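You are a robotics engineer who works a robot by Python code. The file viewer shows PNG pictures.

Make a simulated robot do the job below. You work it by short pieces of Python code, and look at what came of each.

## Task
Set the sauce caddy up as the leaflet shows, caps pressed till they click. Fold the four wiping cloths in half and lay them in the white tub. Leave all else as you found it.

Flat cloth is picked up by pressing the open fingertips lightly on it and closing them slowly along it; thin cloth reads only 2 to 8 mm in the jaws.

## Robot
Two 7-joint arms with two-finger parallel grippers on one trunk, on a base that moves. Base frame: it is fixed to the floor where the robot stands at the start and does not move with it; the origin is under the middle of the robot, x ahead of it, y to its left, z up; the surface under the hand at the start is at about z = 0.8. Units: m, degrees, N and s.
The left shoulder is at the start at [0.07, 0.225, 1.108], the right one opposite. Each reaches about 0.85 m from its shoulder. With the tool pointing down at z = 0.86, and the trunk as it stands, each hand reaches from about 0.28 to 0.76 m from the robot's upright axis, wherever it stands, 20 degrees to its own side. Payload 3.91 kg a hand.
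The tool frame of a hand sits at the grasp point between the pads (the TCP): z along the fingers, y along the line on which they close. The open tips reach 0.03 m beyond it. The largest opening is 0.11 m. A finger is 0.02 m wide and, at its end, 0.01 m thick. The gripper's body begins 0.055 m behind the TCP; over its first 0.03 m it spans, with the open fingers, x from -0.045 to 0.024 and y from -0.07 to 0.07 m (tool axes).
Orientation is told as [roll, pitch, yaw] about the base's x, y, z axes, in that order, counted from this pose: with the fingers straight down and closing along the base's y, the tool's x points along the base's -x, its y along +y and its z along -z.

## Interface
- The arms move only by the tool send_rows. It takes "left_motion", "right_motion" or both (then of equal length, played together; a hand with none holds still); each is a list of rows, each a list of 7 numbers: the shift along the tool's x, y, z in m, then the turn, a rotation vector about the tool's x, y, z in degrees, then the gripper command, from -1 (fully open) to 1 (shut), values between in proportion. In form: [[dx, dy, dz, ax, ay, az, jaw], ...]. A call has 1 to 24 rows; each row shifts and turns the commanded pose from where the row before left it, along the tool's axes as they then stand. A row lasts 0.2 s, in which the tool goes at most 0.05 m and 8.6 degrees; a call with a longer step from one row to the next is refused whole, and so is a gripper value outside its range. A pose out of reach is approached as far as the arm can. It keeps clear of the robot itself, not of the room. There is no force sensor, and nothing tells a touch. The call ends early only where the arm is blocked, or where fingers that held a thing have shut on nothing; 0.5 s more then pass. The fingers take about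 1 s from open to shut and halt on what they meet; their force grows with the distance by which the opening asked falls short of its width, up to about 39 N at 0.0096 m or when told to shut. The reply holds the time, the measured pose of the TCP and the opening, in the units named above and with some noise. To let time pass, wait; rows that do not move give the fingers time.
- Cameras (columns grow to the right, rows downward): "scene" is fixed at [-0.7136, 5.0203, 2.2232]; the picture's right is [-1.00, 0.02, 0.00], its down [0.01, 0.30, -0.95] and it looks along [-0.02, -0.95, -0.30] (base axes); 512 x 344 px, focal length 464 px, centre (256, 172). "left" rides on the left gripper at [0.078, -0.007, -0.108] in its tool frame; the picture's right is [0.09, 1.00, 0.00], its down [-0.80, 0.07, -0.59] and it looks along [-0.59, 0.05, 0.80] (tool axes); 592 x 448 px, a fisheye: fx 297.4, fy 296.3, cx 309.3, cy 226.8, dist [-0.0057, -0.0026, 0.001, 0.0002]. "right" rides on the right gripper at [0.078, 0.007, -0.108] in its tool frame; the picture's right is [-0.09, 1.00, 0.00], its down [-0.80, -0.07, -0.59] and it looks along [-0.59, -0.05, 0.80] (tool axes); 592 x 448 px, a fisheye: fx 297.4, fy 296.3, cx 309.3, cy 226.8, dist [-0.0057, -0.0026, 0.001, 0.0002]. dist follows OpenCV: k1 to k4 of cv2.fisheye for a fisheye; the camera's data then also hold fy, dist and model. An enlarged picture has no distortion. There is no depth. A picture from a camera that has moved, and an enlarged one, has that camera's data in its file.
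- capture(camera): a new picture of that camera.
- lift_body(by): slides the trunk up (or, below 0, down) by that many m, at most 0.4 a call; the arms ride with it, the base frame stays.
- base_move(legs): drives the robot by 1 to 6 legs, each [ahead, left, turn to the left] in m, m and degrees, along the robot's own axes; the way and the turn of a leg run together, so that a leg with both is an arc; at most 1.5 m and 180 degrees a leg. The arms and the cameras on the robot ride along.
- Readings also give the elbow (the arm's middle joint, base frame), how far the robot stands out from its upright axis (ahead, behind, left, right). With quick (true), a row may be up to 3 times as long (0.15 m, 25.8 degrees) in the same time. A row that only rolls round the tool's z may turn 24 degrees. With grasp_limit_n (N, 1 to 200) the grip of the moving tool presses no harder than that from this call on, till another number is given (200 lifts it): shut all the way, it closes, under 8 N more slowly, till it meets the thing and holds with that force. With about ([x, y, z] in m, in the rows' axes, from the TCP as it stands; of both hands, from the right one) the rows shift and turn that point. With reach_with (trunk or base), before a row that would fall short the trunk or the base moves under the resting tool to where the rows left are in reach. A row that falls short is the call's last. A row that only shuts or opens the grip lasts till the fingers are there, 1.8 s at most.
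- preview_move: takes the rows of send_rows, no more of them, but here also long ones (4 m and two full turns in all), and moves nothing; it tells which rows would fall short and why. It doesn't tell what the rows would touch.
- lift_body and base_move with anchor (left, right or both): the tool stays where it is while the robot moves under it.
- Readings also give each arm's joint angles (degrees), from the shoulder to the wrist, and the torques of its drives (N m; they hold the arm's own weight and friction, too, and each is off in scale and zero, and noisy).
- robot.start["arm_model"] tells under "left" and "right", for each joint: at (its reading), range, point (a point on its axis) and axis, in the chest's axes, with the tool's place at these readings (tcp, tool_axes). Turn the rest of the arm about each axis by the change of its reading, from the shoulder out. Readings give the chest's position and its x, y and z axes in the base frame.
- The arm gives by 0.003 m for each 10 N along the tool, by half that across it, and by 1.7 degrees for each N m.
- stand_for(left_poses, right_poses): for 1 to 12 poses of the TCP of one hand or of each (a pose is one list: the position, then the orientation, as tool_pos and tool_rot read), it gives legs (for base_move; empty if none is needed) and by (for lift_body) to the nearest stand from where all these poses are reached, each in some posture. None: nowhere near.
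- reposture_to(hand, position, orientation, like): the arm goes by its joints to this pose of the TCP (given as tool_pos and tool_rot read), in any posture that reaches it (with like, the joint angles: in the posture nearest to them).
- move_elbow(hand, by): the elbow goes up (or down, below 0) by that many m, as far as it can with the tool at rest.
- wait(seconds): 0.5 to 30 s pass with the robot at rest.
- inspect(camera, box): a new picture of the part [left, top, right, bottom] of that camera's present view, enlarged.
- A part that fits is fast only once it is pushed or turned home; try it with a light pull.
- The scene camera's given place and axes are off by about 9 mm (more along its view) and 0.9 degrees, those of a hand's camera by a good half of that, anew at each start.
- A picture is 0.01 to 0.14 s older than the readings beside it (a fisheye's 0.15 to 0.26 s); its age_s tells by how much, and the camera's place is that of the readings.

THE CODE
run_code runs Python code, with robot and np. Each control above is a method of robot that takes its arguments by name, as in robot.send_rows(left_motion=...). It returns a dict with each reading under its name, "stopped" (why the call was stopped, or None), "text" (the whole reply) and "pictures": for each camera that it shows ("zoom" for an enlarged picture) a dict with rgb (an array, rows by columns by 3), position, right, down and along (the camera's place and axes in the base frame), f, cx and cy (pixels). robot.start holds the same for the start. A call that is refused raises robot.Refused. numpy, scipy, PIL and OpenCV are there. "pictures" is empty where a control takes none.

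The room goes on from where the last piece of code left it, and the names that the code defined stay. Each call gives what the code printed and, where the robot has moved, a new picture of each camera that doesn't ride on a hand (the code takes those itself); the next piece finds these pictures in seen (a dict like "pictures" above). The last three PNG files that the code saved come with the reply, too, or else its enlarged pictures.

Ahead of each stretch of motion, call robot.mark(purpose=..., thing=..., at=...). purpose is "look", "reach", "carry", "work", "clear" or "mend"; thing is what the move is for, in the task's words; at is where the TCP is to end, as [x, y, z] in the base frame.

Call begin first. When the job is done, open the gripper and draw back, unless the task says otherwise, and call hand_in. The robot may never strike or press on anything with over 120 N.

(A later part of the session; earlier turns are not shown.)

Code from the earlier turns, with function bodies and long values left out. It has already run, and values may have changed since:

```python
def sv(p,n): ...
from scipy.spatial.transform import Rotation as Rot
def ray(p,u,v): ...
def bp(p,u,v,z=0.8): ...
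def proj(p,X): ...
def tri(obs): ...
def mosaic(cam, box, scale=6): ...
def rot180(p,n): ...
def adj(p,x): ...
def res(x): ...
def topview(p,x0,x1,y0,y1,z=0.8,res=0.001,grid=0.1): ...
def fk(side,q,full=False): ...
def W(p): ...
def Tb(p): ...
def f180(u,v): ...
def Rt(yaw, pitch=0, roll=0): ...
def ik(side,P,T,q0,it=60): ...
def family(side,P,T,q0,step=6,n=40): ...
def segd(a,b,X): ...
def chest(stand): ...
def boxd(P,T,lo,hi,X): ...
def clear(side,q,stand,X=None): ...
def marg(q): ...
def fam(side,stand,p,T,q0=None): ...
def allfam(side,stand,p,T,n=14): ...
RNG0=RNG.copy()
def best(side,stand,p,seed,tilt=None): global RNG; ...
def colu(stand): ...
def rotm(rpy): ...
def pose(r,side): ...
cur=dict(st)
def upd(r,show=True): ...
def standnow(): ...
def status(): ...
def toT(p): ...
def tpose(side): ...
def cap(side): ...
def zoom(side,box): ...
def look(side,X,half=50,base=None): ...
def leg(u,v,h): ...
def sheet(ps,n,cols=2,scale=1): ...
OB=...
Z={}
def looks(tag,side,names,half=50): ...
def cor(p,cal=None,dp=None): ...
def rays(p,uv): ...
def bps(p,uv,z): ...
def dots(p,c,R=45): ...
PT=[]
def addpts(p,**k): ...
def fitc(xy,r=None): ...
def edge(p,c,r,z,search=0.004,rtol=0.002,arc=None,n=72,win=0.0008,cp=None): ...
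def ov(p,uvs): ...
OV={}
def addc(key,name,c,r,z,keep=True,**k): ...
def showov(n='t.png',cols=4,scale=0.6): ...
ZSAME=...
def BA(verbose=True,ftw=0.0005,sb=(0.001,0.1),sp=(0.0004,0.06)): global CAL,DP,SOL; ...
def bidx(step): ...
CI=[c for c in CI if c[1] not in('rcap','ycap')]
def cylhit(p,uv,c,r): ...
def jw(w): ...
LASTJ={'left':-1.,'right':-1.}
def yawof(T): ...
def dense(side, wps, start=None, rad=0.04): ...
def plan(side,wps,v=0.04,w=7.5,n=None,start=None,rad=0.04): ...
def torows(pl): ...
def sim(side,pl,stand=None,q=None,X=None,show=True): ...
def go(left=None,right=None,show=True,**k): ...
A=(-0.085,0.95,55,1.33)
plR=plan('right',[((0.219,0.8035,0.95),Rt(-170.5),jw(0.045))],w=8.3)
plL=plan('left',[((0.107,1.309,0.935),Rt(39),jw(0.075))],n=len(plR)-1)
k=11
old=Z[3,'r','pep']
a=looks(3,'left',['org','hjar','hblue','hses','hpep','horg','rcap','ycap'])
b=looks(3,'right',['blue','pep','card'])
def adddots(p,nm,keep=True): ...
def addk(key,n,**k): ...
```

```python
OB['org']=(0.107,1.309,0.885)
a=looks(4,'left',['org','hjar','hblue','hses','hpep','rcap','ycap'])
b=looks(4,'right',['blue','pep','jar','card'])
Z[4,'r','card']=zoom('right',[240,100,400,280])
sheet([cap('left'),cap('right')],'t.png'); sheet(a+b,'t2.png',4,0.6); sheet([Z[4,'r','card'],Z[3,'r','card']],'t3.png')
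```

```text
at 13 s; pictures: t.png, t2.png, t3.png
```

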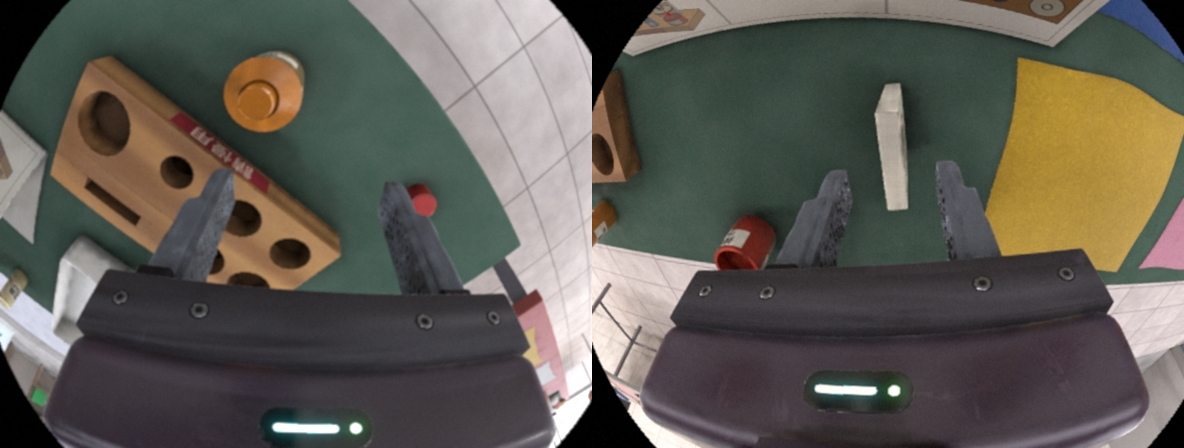

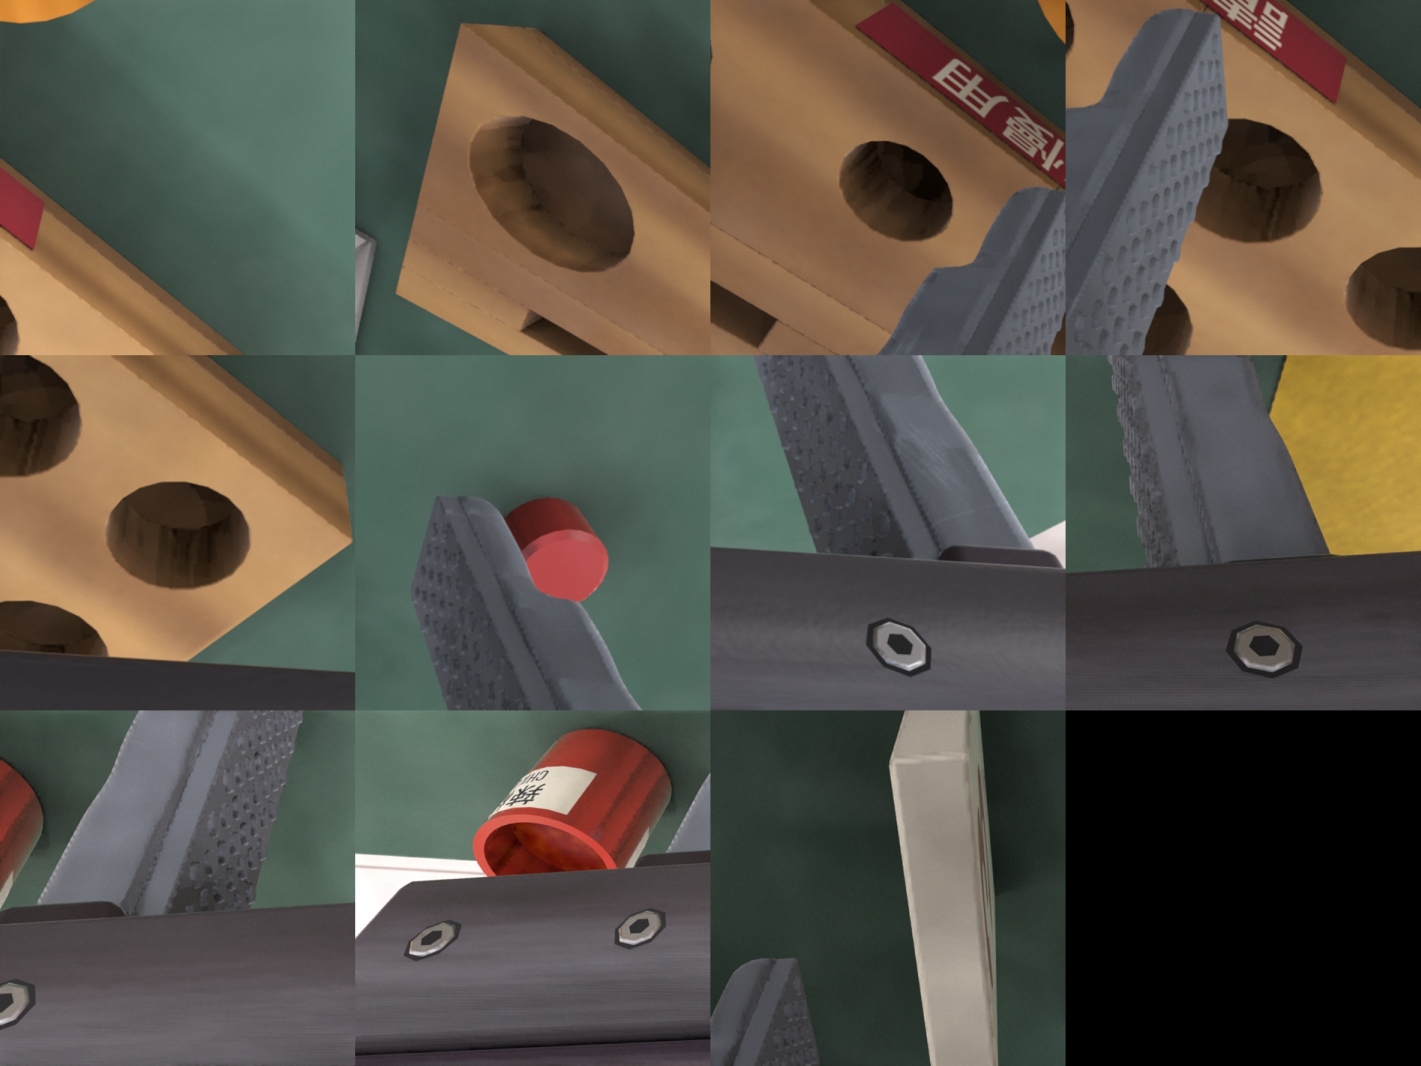

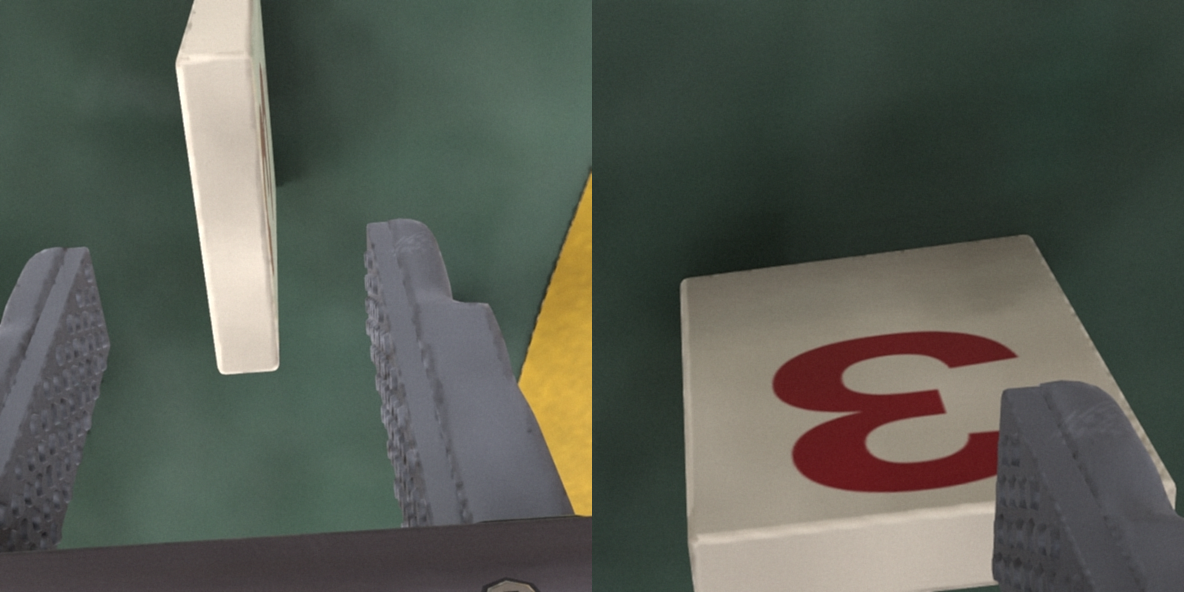

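```python
Z[4,'l','org']=zoom('left',[205,35,320,150])
b=cor(cap('left')); X=bp(b,256,99,z=0.8925); print(X)
x=addc((4,'l','org'),'orgtop',X[:2],0.008,0.8925,keep=False,search=0.004,rtol=0.0004,win=0.0004)
for n in['hjar','hblue','hpep']: addk((4,'l',n),n); print('   was',SOL[n])
addk((4,'r','jar'),'jar',keep=False); print(SOL['jar'])
showov('t.png',3,0.8)
addpts(Z[3,'r','card'],kb1=(89,279),kb2=(437,235),kt1=(104,540))
addpts(Z[4,'r','card'],kt1=(219,374),kt0=(279,371))
addpts(Z[4,'l','hjar'],c1=((461-355)/.6,24/.6),c2=((396-355)/.6,293/.6))
Z[4,'r','card2']=zoom('right',[240,70,350,180])
z=robot.inspect(camera='scene',box=[55,160,140,217])['pictures']['zoom']
sheet([Z[4,'r','card2'],z],'t2.png')
BA()
```

```text
[0.092 1.258 0.892]
(4, 'l', 'org') orgtop [0.0939, 1.2598, 0.008] 69
(4, 'l', 'hjar') hjar [0.205, 1.1661, 0.0292] 69
   was [0.204 1.166 0.831 0.029]
(4, 'l', 'hblue') hblue [0.1978, 1.2462, 0.0153] 71
   was [0.197 1.246 0.831 0.015]
(4, 'l', 'hpep') hpep [0.1974, 1.3714, 0.0193] 71
   was [0.196 1.371 0.831 0.019]
(4, 'r', 'jar') jar [0.076, 0.9633, 0.0276] 44
[0.075 0.965 0.858 0.028]
cost 44.972390752550595 794
left [-0.44 -0.16 -0.1 ] [ 0.1 -2.4  8.9] +- [0.11 0.08 0.08] [0.4 0.5 0.6]
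right [-0.05 -0.43 -0.05] [5.4 2.6 5.5] +- [0.13 0.11 0.09] [0.4 0.5 0.7]
blue [0.1403, 0.7324, 0.8729]; c1 [0.1662, 1.1262, 0.8318]; c2 [0.2972, 1.1266, 0.8319]; c3 [0.2965, 1.407, 0.8318]; kb1 [0.1852, 0.8035, 0.7991]; kb2 [0.2485, 0.8137, 0.7989]; kt0 [0.1879, 0.7912, 0.8974]; kt1 [0.1861, 0.8037, 0.8977]; pep [0.1183, 0.8659, 0.8732]; s00 [0.2642, 1.172, 0.8318]; s01 [0.264, 1.24, 0.8318]; s10 [0.2796, 1.172, 0.8319]; s11 [0.2794, 1.2403, 0.8318]; hblue [0.1977, 1.2461, 0.8318, 0.0153]; hjar [0.2047, 1.1661, 0.8318, 0.0292]; horg [0.2635, 1.3131, 0.8319, 0.0232]; hpep [0.1976, 1.3711, 0.8318, 0.0193]; hses [0.1976, 1.313, 0.8318, 0.0193]; hsoy [0.2634, 1.371, 0.8318, 0.0232]; jar [0.0753, 0.9641, 0.8582, 0.0281]; orgtop [0.1075, 1.3088, 0.893, 0.008]; 
base 0 [-0.41  0.23  0.01] base 1 [ 0.07 -0.26  0.  ] base 2 [ 0.33  0.03 -0.04] 
worst [(1, 'l', 's00', np.float64(2.8)), (3, 'r', 'kt1', np.float64(2.6)), (0, 'r', 'tip', np.float64(2.3)), (3, 'r', 'blue', np.float64(1.9)), (0, 'r', 'tip', np.float64(1.9)), (0, 'l', 'tip', np.float64(1.3)), (0, 'l', 'tip', np.float64(1.3)), (1, 'l', 'kt0', np.float64(1.2)), (1, 'l', 'kt1', np.float64(1.1)), (2, 'r', 'c1', np.float64(0.9))]
at 13 s; pictures: t.png, t2.png
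```

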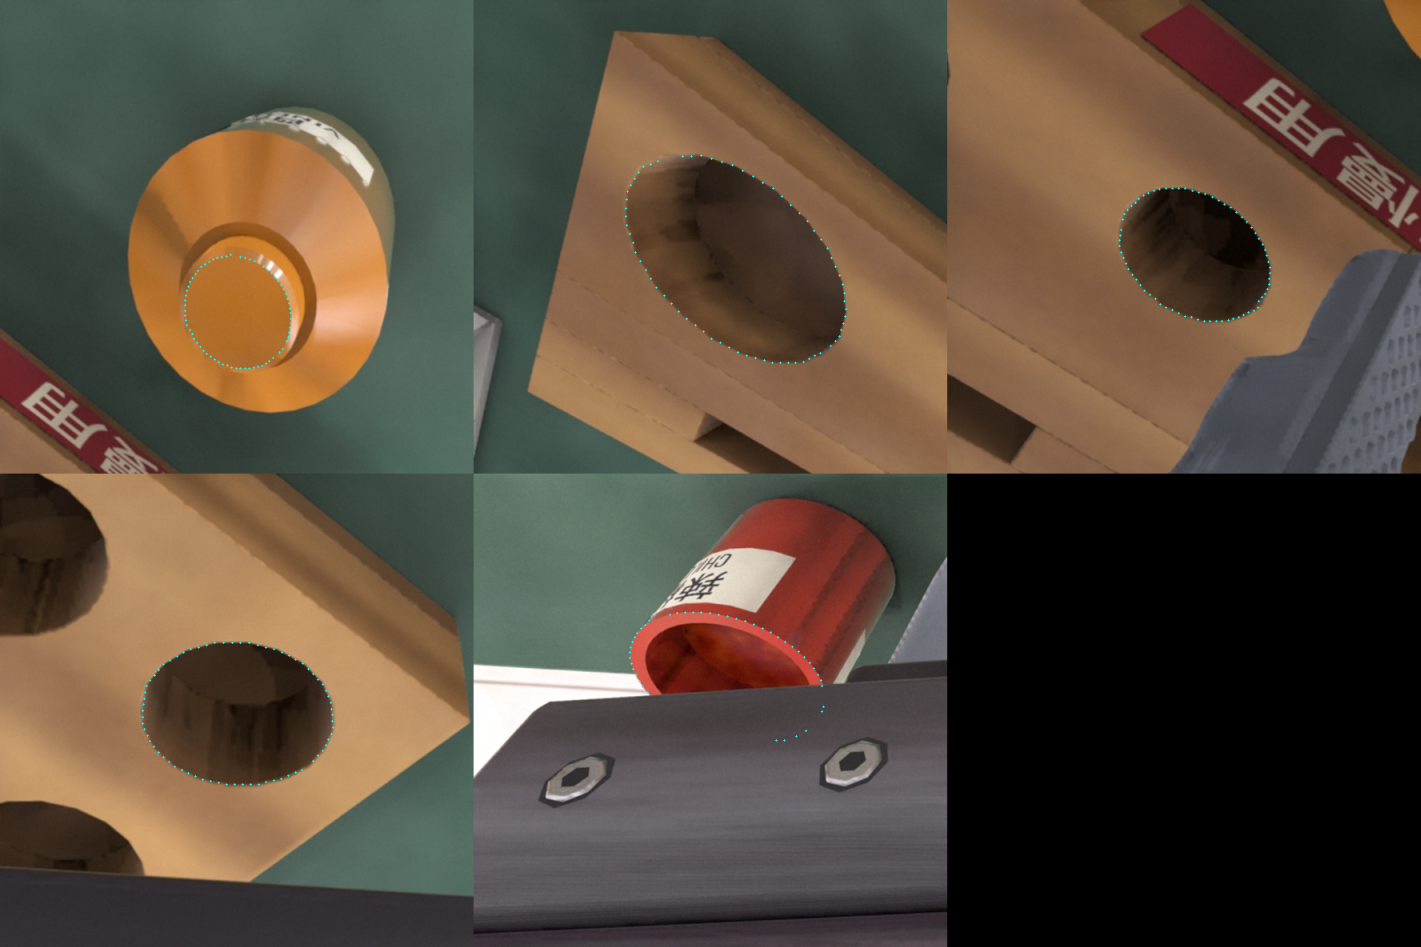

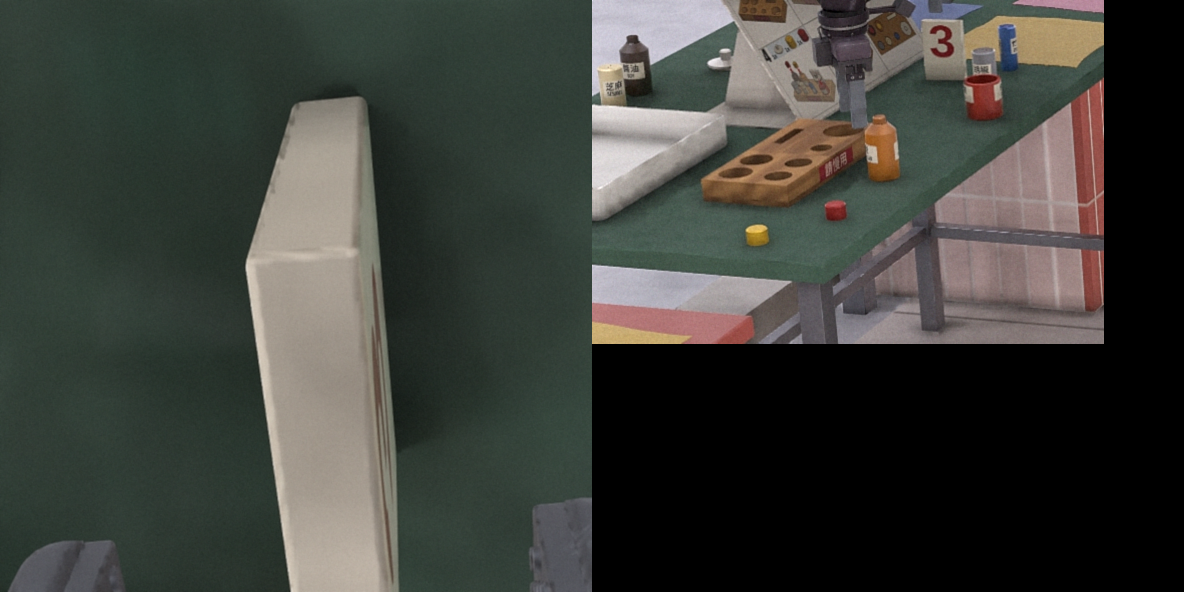

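```python
x=addc((4,'l','org'),'orgtop',(0.094,1.26),0.008,0.893,keep=False,search=0.003,rtol=0.0004,win=0.0004); OV.clear(); vin=x[:2]
print([cylhit(Z[4,'l','org'],(a/.8,b/.8),vin,0.022) for a,b in[(373,170),(368,187),(228,127)]])
K=bps(cor(Z[4,'r','card']),[(177,62),(252,56),(219,374),(279,371)],0.8975); print(K,K.mean(0)); d=K[:2].mean(0)-K[2:].mean(0); ka=np.degrees(np.arctan2(d[1],d[0])); print(ka,np.linalg.norm(d))
kc=K.mean(0)[:2]
plL=plan('left',[((*vin,0.932),None,None),((*vin,0.872),None,None)],v=0.025,rad=0.015)
plR=plan('right',[((*kc,0.932),Rt(ka-180),None),((*kc,0.893),None,None)],v=0.025,n=len(plL)-1,rad=0.015)
sim('left',plL);sim('right',plR)
robot.mark(purpose='reach',thing='vinegar bottle (left) and table number card (right)',at=W([*vin,0.872]).tolist())
go(plL,plR)
sheet([cap('left'),cap('right'),zoom('left',[220,120,400,300]),zoom('right',[220,120,400,300])],'t.png')
```

```text
(4, 'l', 'org') orgtop [0.0937, 1.2598, 0.008] 70
[(168, np.float64(0.8243)), (167, np.float64(0.8512)), (243, np.float64(0.845))]
[[0.249 0.813 0.897]
 [0.251 0.801 0.897]
 [0.186 0.803 0.897]
 [0.187 0.791 0.897]] [0.218 0.802 0.897]
9.191657103842028 0.06391575762648198
left rows 6 err 0.0000 clear 0.227@6 margins [ 48.  24. 145.  40.  13.  84.  20.] end [-18. 118.   1. 104. -66.  21. 152.]
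right rows 6 err 0.0000 clear 0.079@6 margins [ 48.  23.  26.  69.  13.  76. 144.] end [ 116.    0. -121.   75.  -67.   33.  -25.]
t=14.6 stand [-0.307  0.792  0.1    1.108]
  left [0.0933, 1.2594, 0.8718] [0.1, 0.1, 38.9] w 0.0751 q [-14, 117, -1, 106, -66, 20, 153]
  right [0.2185, 0.8024, 0.8928] [0.1, 0.0, 189.1] w 0.0447 q [116, 1, -120, 77, -67, 32, -24]
at 15 s; pictures: scene, t.png
```

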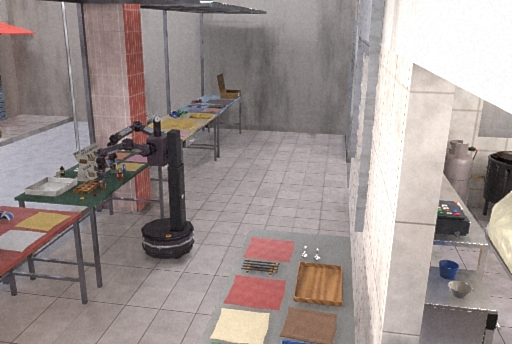

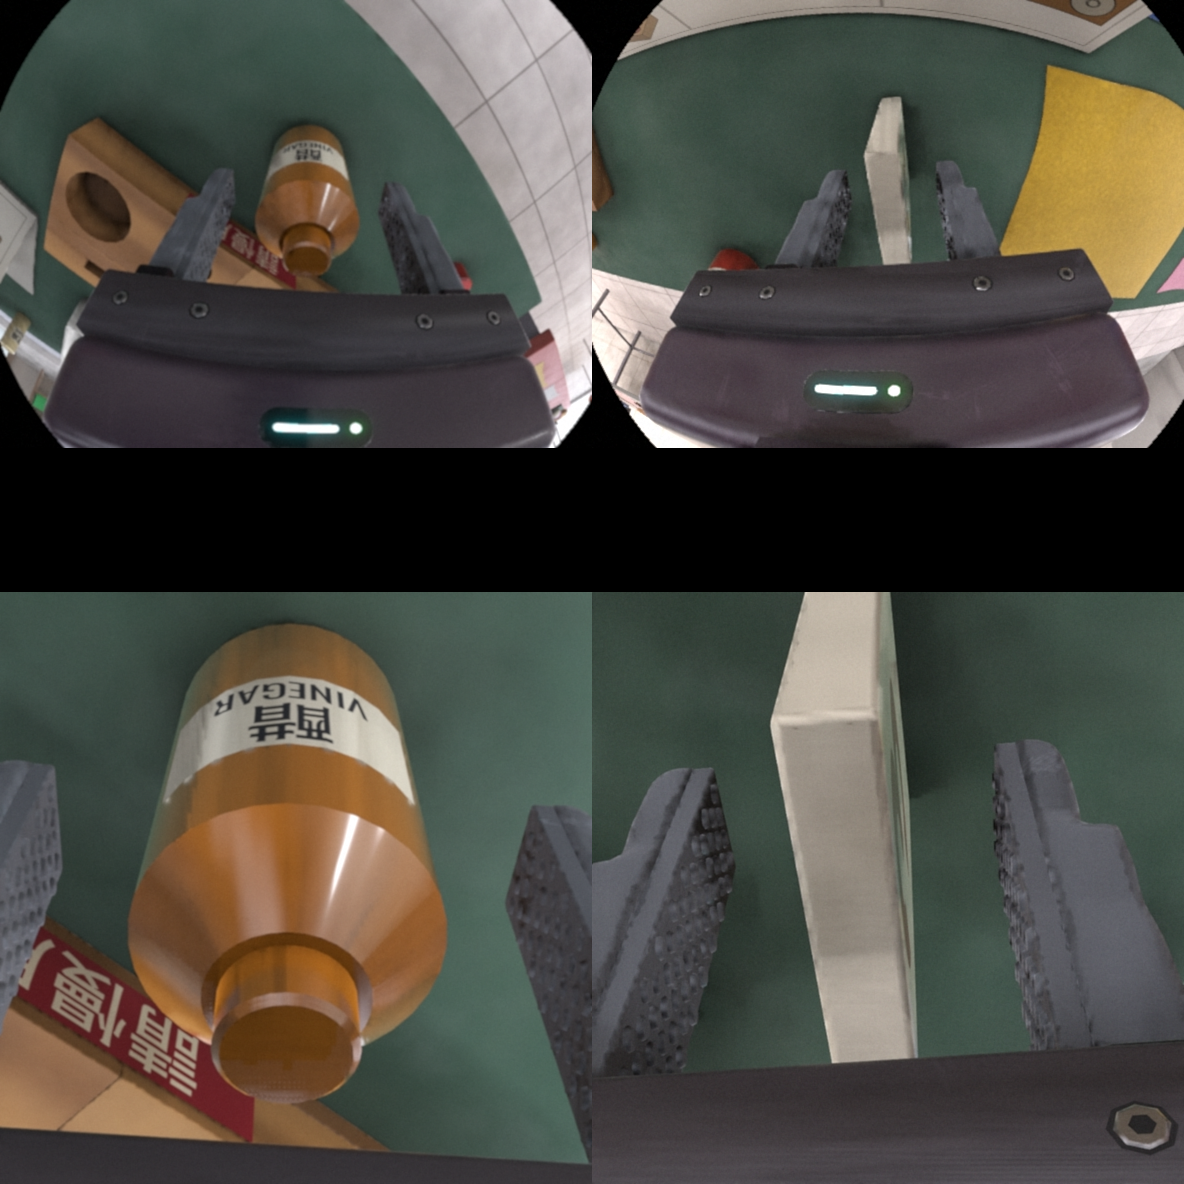

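```python
Z[5,'l','org']=zoom('left',[240,115,375,285])
addc((5,'l','org'),'sh',vin,0.022,0.869,keep=False,search=0.004,rtol=0.001,win=0.0005)
addc((4,'l','org'),'sh',vin,0.022,0.869,keep=False,search=0.004,rtol=0.001,win=0.0005)
addc((5,'l','org'),'bot',vin,0.022,0.80,keep=False,search=0.003,rtol=0.0005,win=0.0005,arc=(160,280))
def grip(left=None,right=None,n=None,**k):
    a={}
    if left is not None: a['left_motion']=[[0,0,0,0,0,0,left]]; LASTJ['left']=left
    if right is not None: a['right_motion']=[[0,0,0,0,0,0,right]]; LASTJ['right']=right
    if n: a['grasp_limit_n']=n
    return upd(robot.send_rows(**a,**k))
grip(1,1,22)
Z[6,'l','org']=zoom('left',[240,115,375,285]); Z[6,'r','card']=zoom('right',[225,85,385,275])
addc((6,'l','org'),'sh',vin,0.022,0.869,keep=False,search=0.004,rtol=0.001,win=0.0005)
addc((6,'l','org'),'bot',vin,0.022,0.80,keep=False,search=0.003,rtol=0.0005,win=0.0005,arc=(160,280))
OV[0]=(Z[6,'r','card'],[])
showov('t.png',2,1)
```

```text
(5, 'l', 'org') sh [0.0951, 1.2605, 0.0225] 65
(4, 'l', 'org') sh [0.0942, 1.2598, 0.0224] 71
(5, 'l', 'org') bot [0.0939, 1.2594, 0.022] 72
t=16.8 stand [-0.307  0.792  0.1    1.108]
  left [0.0938, 1.2596, 0.8714] [0.3, 0.0, 38.9] w 0.0435 q [-14, 117, -1, 106, -66, 20, 153]
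  right [0.2191, 0.8023, 0.8931] [0.0, -0.1, 189.2] w 0.0125 q [116, 1, -120, 77, -67, 32, -24]
(6, 'l', 'org') sh [0.095, 1.2607, 0.0226] 57
(6, 'l', 'org') bot [0.0937, 1.2596, 0.0221] 72
at 17 s; pictures: scene, t.png
```

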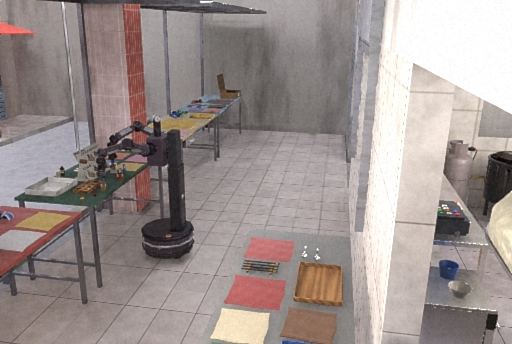

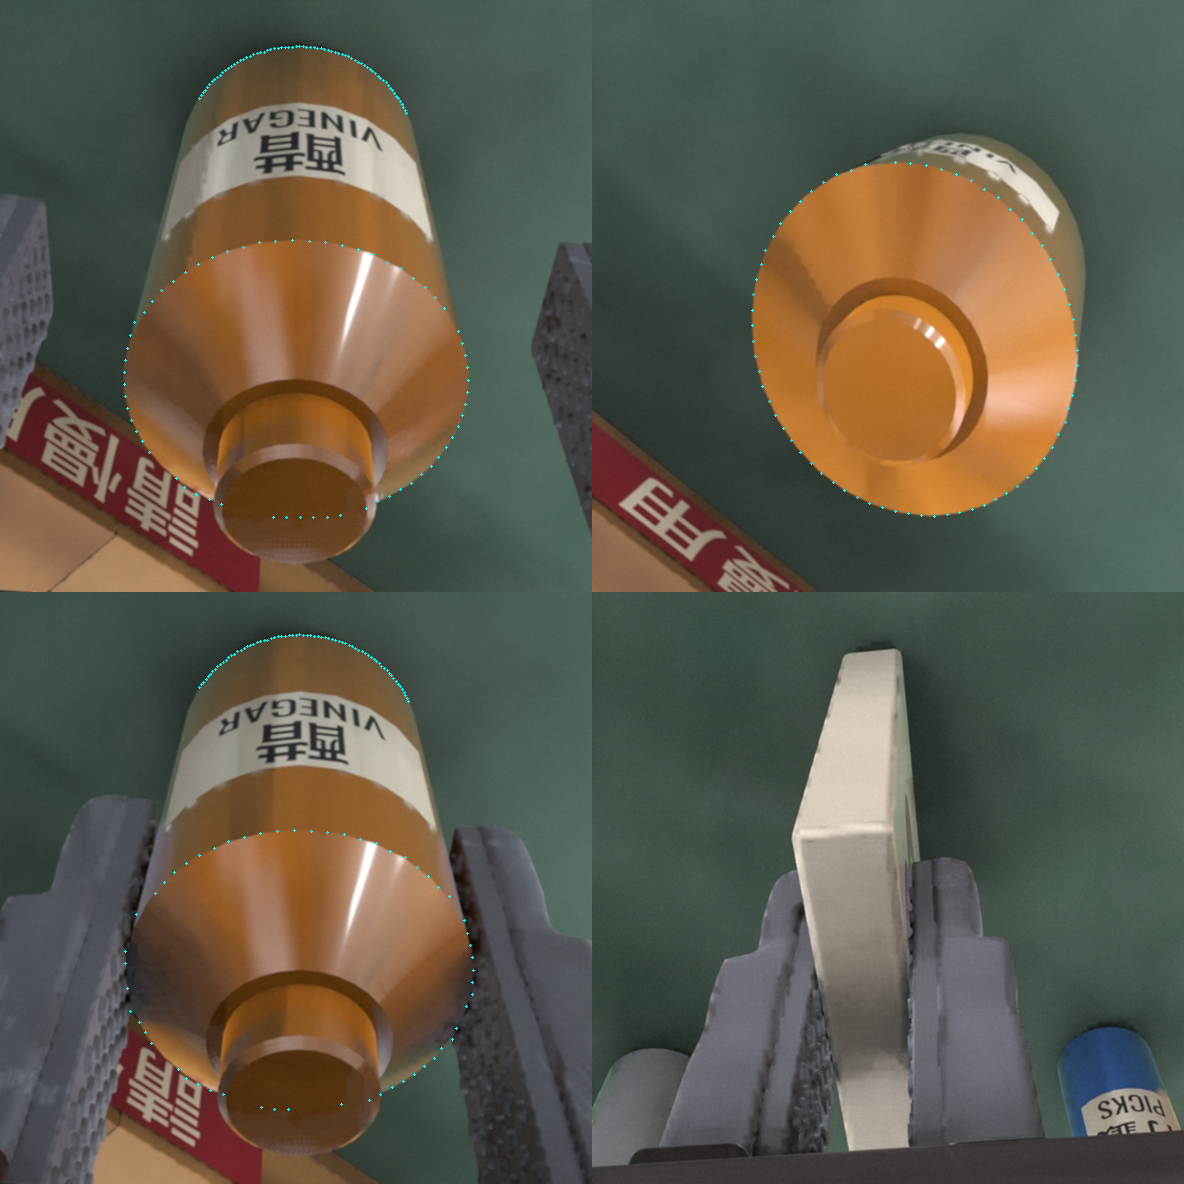

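```python
h=SOL['horg'][:2]
plL=plan('left',[((*vin,0.935),None,None),((*h,0.935),Rt(0),None),((*h,0.9085),None,None)],v=0.035,rad=0.025)
plR=plan('right',[((*kc,0.96),None,None)],n=5)
sim('left',plL)
print(robot.preview_move(left_motion=torows(plL))['text'])
robot.mark(purpose='carry',thing='vinegar bottle to its hole in the caddy',at=W([*h,0.88]).tolist())
go(plL,plR)
```

```text
left rows 10 err 0.0000 clear 0.191@10 margins [  5.   2. 130.  40.  14.  61.  20.] end [-61. 144.  17.  49. -61.  52. 102.]
every row is in reach
t=19.2 stand [-0.307  0.792  0.1    1.109]
  left [0.2636, 1.3132, 0.909] [-0.4, -0.2, 0.2] w 0.0435 q [-54, 144, 9, 58, -51, 53, 111]
  right [0.2174, 0.8021, 0.9595] [0.0, -0.1, 189.2] w 0.0125 q [124, 1, -119, 76, -71, 39, -26]
at 19 s; pictures: scene
```

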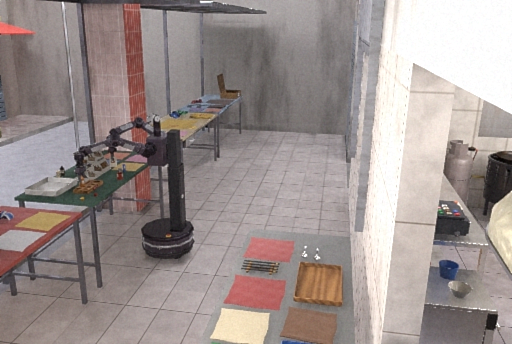

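```python
P,T=tpose('left'); zb=P[2]-0.0715
Z[7,'l','org']=zoom('left',[240,90,375,230])
OB.update({n:tuple(SOL[n][:3]) for n in['hjar','hblue','hses','hpep','horg','hsoy']})
looks(7,'left',['hblue','hses','hpep','hsoy'],60)
addc((7,'l','org'),'bot',P[:2],0.022,zb,keep=False,search=0.002,rtol=0.0002,win=0.0005,arc=(120,240))
for n in['hblue','hses','hpep']: addk((7,'l',n),n); print('   was',np.round(SOL[n],4).tolist())
print(P,zb)
OV[0]=(cap('left'),[])
showov('t.png',3,0.8)
```

```text
(7, 'l', 'org') bot [0.2633, 1.3126, 0.0221] 72
(7, 'l', 'hblue') hblue [0.1976, 1.245, 0.0153] 65
   was [0.1977, 1.2461, 0.8318, 0.0153]
(7, 'l', 'hses') hses [0.1976, 1.3125, 0.0193] 55
   was [0.1976, 1.313, 0.8318, 0.0193]
(7, 'l', 'hpep') hpep [0.1972, 1.3704, 0.0194] 68
   was [0.1976, 1.3711, 0.8318, 0.0193]
[0.264 1.313 0.909] 0.8375
at 19 s; pictures: t.png
```

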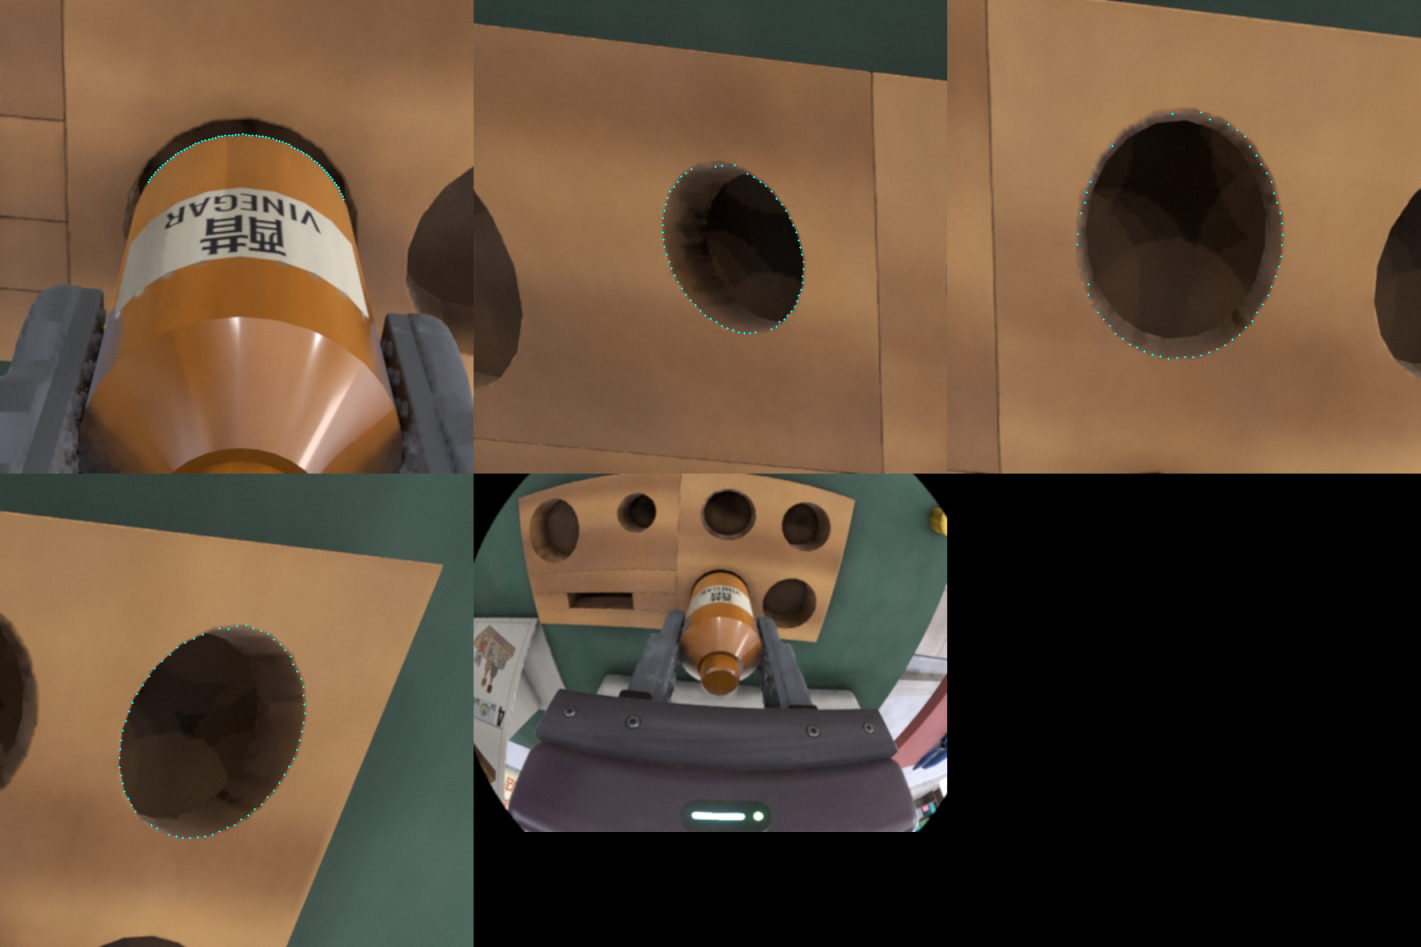

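```python
def cylfar(p,uv,c,r):
    q=cor(p); w=ray(q,*uv); o=q['position']; d=o[:2]-np.array(c[:2]); a=w[:2]@w[:2]; b=d@w[:2]; disc=b*b-a*(d@d-r*r)
    t=(-b+np.sqrt(max(disc,0)))/a; return (o+t*w)[2]
zf=[cylfar(Z[2,'l','horg'],(265,278),SOL['horg'],0.0232),cylfar(Z[2,'l','slot'],(135,52),SOL['hjar'],0.0292),cylfar(Z[4,'l','hpep'],((240)/.8,(704-474)/.8),SOL['hpep'],0.0193)]
print(zf)
zfl=float(np.mean(zf)); 
tq0=np.array(cur['left_joint torques'])
zt=0.8715+(zfl-0.7995)-0.001
go(plan('left',[((P[0],P[1],zt),None,None)],v=0.009))
print(zt,np.array(cur['left_joint torques'])-tq0)
Z[8,'l','org']=zoom('left',[240,90,375,260]); sheet([Z[8,'l','org'],cap('left')],'t.png')
```

```text
[np.float64(0.8053819387078442), np.float64(0.8058041187026992), np.float64(0.8063369809232678)]
t=20.6 stand [-0.307  0.792  0.1    1.109]
  left [0.2639, 1.3137, 0.8796] [-0.1, -0.3, 0.3] w 0.0435 q [-57, 143, 11, 58, -49, 50, 112]
  right [0.217, 0.8016, 0.9597] [-0.1, -0.1, 189.1] w 0.0125 q [124, 1, -119, 76, -71, 39, -26]
0.8768410127779371 [-3.61 -0.62 -0.63  1.42  0.19  0.13 -0.07]
at 21 s; pictures: scene, t.png
```

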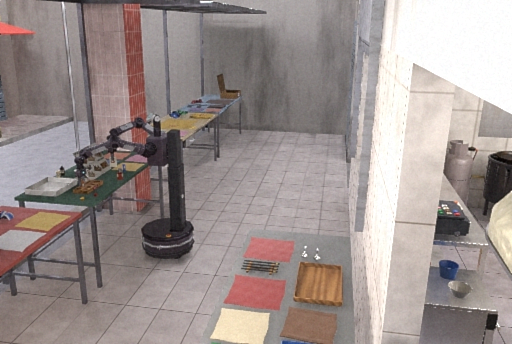

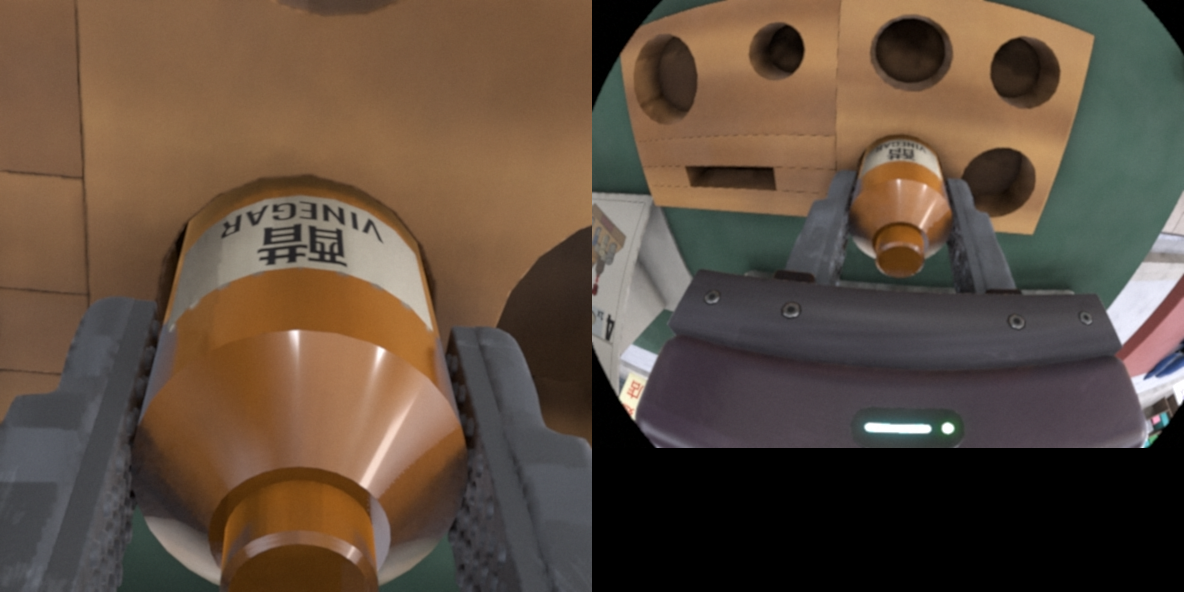

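```python
def tour(side,stand,pts,q0,label=''):
    c,R=chest(stand); F=family(side,R.T@(np.array(pts[0][0])-c),R.T@Rt(pts[0][1]),q0)
    if not F: print(label,'none'); return
    q=max(F,key=lambda q:marg(q)[:6].min())
    for p,y in pts:
        F=family(side,R.T@(np.array(p)-c),R.T@Rt(y),q)
        if not F: print(label,p,'fail'); continue
        q=max(F,key=lambda q:marg(q)[:6].min()); print(label,p,y,q.round(0),'m',marg(q)[:6].min().round(0))
ptsB=[((0.118,0.866,0.88),-90),((0.198,1.371,0.89),-90),((0.14,0.732,0.88),0),((0.198,1.246,0.89),0),((0.075,0.964,0.865),0),((0.205,1.166,0.875),0),((0.08,1.427,0.83),0),((0.263,1.371,0.92),0),((0.131,1.52,0.83),0)]
for stand in[(-0.3,0.8,0,1.33),(-0.25,0.85,0,1.25),(-0.25,0.8,20,1.33)]:
    print(stand)
    tour('left',stand,ptsB,[100,10,-125,80,-55,10,60],'up')
    tour('left',stand,ptsB,[30,10,0,80,0,-80,0],'down')
```

```text
(-0.3, 0.8, 0, 1.33)
up (0.118, 0.866, 0.88) -90 [  84.   19. -119.   92.  -59.   -7.   73.] m 25.0
up (0.198, 1.371, 0.89) -90 [ 35.  34.  27.  38. -57. -80. -75.] m 27.0
up (0.14, 0.732, 0.88) 0 [ 15. -11. -39.  77.  11. -96.  29.] m 12.0
up (0.198, 1.246, 0.89) 0 [ 26.  13.  12.  65.  65. -97. -80.] m 18.0
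up (0.075, 0.964, 0.865) 0 [-13.   2. -11. 109.   1. -97.  10.] m 18.0
up (0.205, 1.166, 0.875) 0 [ 15.   5.  18.  80.  -0. -96. -18.] m 19.0
up (0.08, 1.427, 0.83) 0 [ 15.  31.  46.  49. -47. -78.  -7.] m 37.0
up (0.263, 1.371, 0.92) 0 [ 47.  27.  23.  32.  -0. -85. -35.] m 30.0
up (0.131, 1.52, 0.83) fail
down (0.118, 0.866, 0.88) -90 [  1.  -0. -25.  98.   3. -99. -68.] m 16.0
down (0.198, 1.371, 0.89) -90 [ 33.  31.  31.  41. -51. -83. -82.] m 32.0
down (0.14, 0.732, 0.88) 0 [ 15. -11. -39.  77.  12. -96.  29.] m 12.0
down (0.198, 1.246, 0.89) 0 [ 26.  13.  37.  64. -66. -97.  27.] m 18.0
down (0.075, 0.964, 0.865) 0 [-13.   2. -10. 109.  -1. -97.  11.] m 18.0
down (0.205, 1.166, 0.875) 0 [ 15.   5.  18.  80.  -2. -96. -16.] m 19.0
down (0.08, 1.427, 0.83) 0 [ 28.  20.  49.  49.  47. -78. -98.] m 37.0
down (0.263, 1.371, 0.92) 0 [ 47.  27.  23.  32.   0. -85. -35.] m 30.0
down (0.131, 1.52, 0.83) fail
(-0.25, 0.85, 0, 1.25)
up (0.118, 0.866, 0.88) -90 [  99.   11. -121.  107.  -59.    1.   94.] m 25.0
up (0.198, 1.371, 0.89) -90 [ 102.   70. -127.   76.  -66.   10.    7.] m 18.0
up (0.14, 0.732, 0.88) fail
up (0.198, 1.246, 0.89) 0 [ 104.   65. -128.   95.  -65.    4.  118.] m 19.0
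up (0.075, 0.964, 0.865) 0 [ 72.  39. -97. 120. -81. -21. 170.] m 3.0
up (0.205, 1.166, 0.875) 0 [ 100.   56. -126.   98.  -62.    2.  131.] m 21.0
up (0.08, 1.427, 0.83) 0 [  88.   89. -120.   83.  -59.    4.   85.] m 25.0
up (0.263, 1.371, 0.92) 0 [ 103.   56. -130.   61.  -67.   21.   96.] m 17.0
up (0.131, 1.52, 0.83) 0 [  80.   70. -120.   47.  -57.   23.   74.] m 27.0
down (0.118, 0.866, 0.88) -90 [   1.   -1.  -34.  111.   -0. -112.  -55.] m 3.0
down (0.198, 1.371, 0.89) -90 [  18.   14.   35.   85.    2. -109. -129.] m 6.0
down (0.14, 0.732, 0.88) 0 [  14.  -14.  -45.   88.    0. -108.   46.] m 7.0
down (0.198, 1.246, 0.89) 0 [  11.    4.   25.  101.   -2. -112.  -23.] m 3.0
down (0.075, 0.964, 0.865) 0 [ -16.    6.  -22.  125.    0. -109.   23.] m 6.0
down (0.205, 1.166, 0.875) 0 [   7.    1.   13.  104.   -0. -111.  -14.] m 4.0
down (0.08, 1.427, 0.83) 0 [   8.   10.   53.   90.   -1. -102.  -53.] m 13.0
down (0.263, 1.371, 0.92) 0 [  30.   18.   29.   73.   -1. -108.  -33.] m 7.0
down (0.131, 1.52, 0.83) 0 [ 23.  37.  53.  46. -57. -89.  -4.] m 26.0
(-0.25, 0.8, 20, 1.33)
up (0.118, 0.866, 0.88) -90 [  80.   -2. -115.   84.  -64.   -8.   66.] m 20.0
up (0.198, 1.371, 0.89) -90 [  76.   19. -129.   19.  -59.   35.   -6.] m 17.0
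up (0.14, 0.732, 0.88) fail
up (0.198, 1.246, 0.89) 0 [  84.   29. -120.   59.  -59.   12.  105.] m 25.0
up (0.075, 0.964, 0.865) 0 [  81.   16. -120.   99.  -59.  -13.  151.] m 25.0
up (0.205, 1.166, 0.875) 0 [  84.   22. -122.   64.  -57.    9.  116.] m 25.0
up (0.08, 1.427, 0.83) 0 [ 29.  24.  20.  44. -45. -77.  -5.] m 38.0
up (0.263, 1.371, 0.92) fail
up (0.131, 1.52, 0.83) fail
down (0.118, 0.866, 0.88) -90 [  5.  -5. -44.  91.   2. -99. -68.] m 16.0
down (0.198, 1.371, 0.89) -90 [ 45.  17.   9.  36. -40. -82. -89.] m 33.0
down (0.14, 0.732, 0.88) 0 [ 14. -20. -54.  69.   1. -94.  36.] m 3.0
down (0.198, 1.246, 0.89) 0 [ 33.  -0.  -4.  58.  61. -92. -78.] m 23.0
down (0.075, 0.964, 0.865) 0 [ -6.   3. -32. 104.   1. -97.  10.] m 18.0
down (0.205, 1.166, 0.875) 0 [ 28.   0.   5.  64. -58. -93.  33.] m 22.0
down (0.08, 1.427, 0.83) 0 [ 29.  23.  20.  45. -43. -77.  -7.] m 38.0
down (0.263, 1.371, 0.92) fail
down (0.131, 1.52, 0.83) fail
at 21 s; pictures: none, as the robot has not moved
```

```python
robot.mark(purpose='clear',thing='vinegar bottle',at=W([0.1,1.25,0.99]).tolist())
grip(left=jw(0.066))
P,T=tpose('left')
go(plan('left',[((P[0],P[1],0.975),None,None),((0.09,1.25,0.99),None,None)],v=0.04,rad=0.025))
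Z[10,'l','org']=look('left',(0.2635,1.313,0.87),50)
looks(10,'left',['hblue','hses','hjar'],50)
sheet([cap('left'),Z[10,'l','org']],'t.png')
for n in['hblue','hjar']: addk((10,'l',n),n,keep=False); print('   was',np.round(SOL[n],4).tolist())
addc((10,'l','org'),'vintop',(0.2635,1.313),0.008,0.901,keep=False,search=0.003,rtol=0.0003,win=0.0004); OV.clear()
robot.mark(purpose='carry',thing='table number card to the slot of the caddy',at=W([0.272,1.206,0.9]).tolist())
upd(robot.lift_body(by=0.22))
```

```text
t=21.6 stand [-0.307  0.792  0.1    1.109]
  left [0.2636, 1.3132, 0.8774] [-0.1, -0.2, 0.3] w 0.0664 q [-57, 143, 11, 58, -49, 50, 112]
  right [0.2172, 0.8019, 0.9595] [-0.1, -0.1, 189.2] w 0.0125 q [124, 1, -119, 76, -71, 39, -26]
t=23.8 stand [-0.307  0.792  0.1    1.107]
  left [0.0894, 1.2511, 0.9894] [-0.1, -0.3, 0.3] w 0.0664 q [-2, 130, -3, 106, -71, 37, 113]
  right [0.2175, 0.8021, 0.9596] [0.0, -0.2, 189.1] w 0.0125 q [124, 1, -119, 76, -71, 40, -27]
(10, 'l', 'hblue') hblue [0.1941, 1.2445, 0.0148] 25
   was [0.1977, 1.2461, 0.8318, 0.0153]
(10, 'l', 'hjar') hjar [0.2015, 1.1631, 0.0293] 23
   was [0.2047, 1.1661, 0.8318, 0.0292]
(10, 'l', 'org') vintop [0.2664, 1.3143, 0.0081] 13
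t=27.0 stand [-0.307  0.792  0.1    1.327]
  left [0.0903, 1.2511, 1.2087] [-0.2, -0.1, 0.3] w 0.0664 q [-2, 130, -3, 106, -71, 37, 113]
  right [0.218, 0.803, 1.179] [0.0, -0.1, 189.1] w 0.0125 q [124, 1, -119, 76, -71, 40, -26]
at 27 s; pictures: scene, t.png
```

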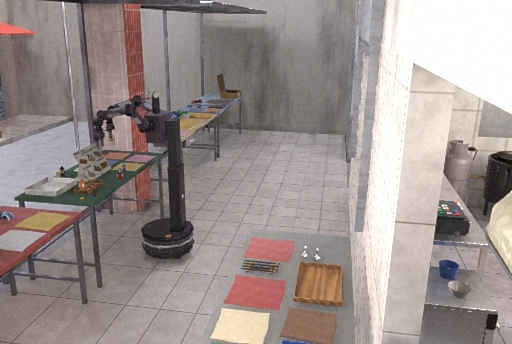

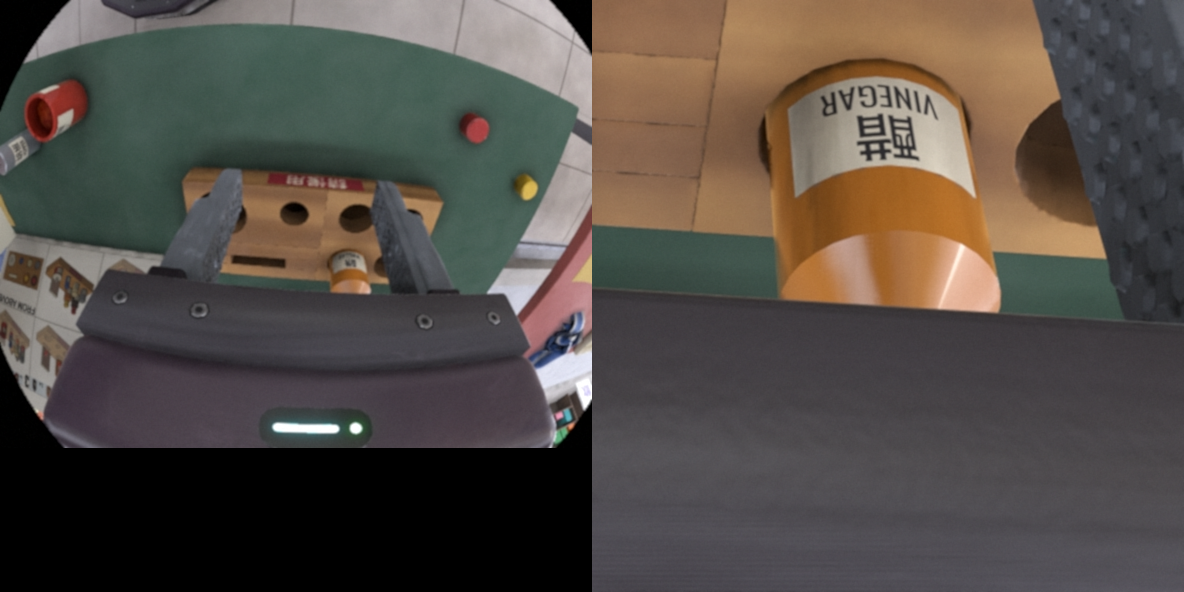

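```python
addk((10,'l','hblue'),'hblue',keep=False,search=0.012); addk((10,'l','hses'),'hses',keep=False,search=0.012)
looks(11,'left',['hblue','hses','hjar','hpep'],45)
for n in['hblue','hses','hjar']: addk((11,'l',n),n,keep=False,search=0.012); print('   was',np.round(SOL[n],4).tolist())
OV[0]=(cap('right'),[])
showov('t.png',3,0.8)
```

```text
(10, 'l', 'hblue') hblue [0.1931, 1.2445, 0.0152] 69
(10, 'l', 'hses') hses [0.1931, 1.3114, 0.0192] 64
(11, 'l', 'hblue') hblue [0.1984, 1.2457, 0.0153] 71
   was [0.1977, 1.2461, 0.8318, 0.0153]
(11, 'l', 'hses') hses [0.1982, 1.3128, 0.0193] 68
   was [0.1976, 1.313, 0.8318, 0.0193]
(11, 'l', 'hjar') hjar [0.2055, 1.1656, 0.0292] 67
   was [0.2047, 1.1661, 0.8318, 0.0292]
at 27 s; pictures: t.png
```

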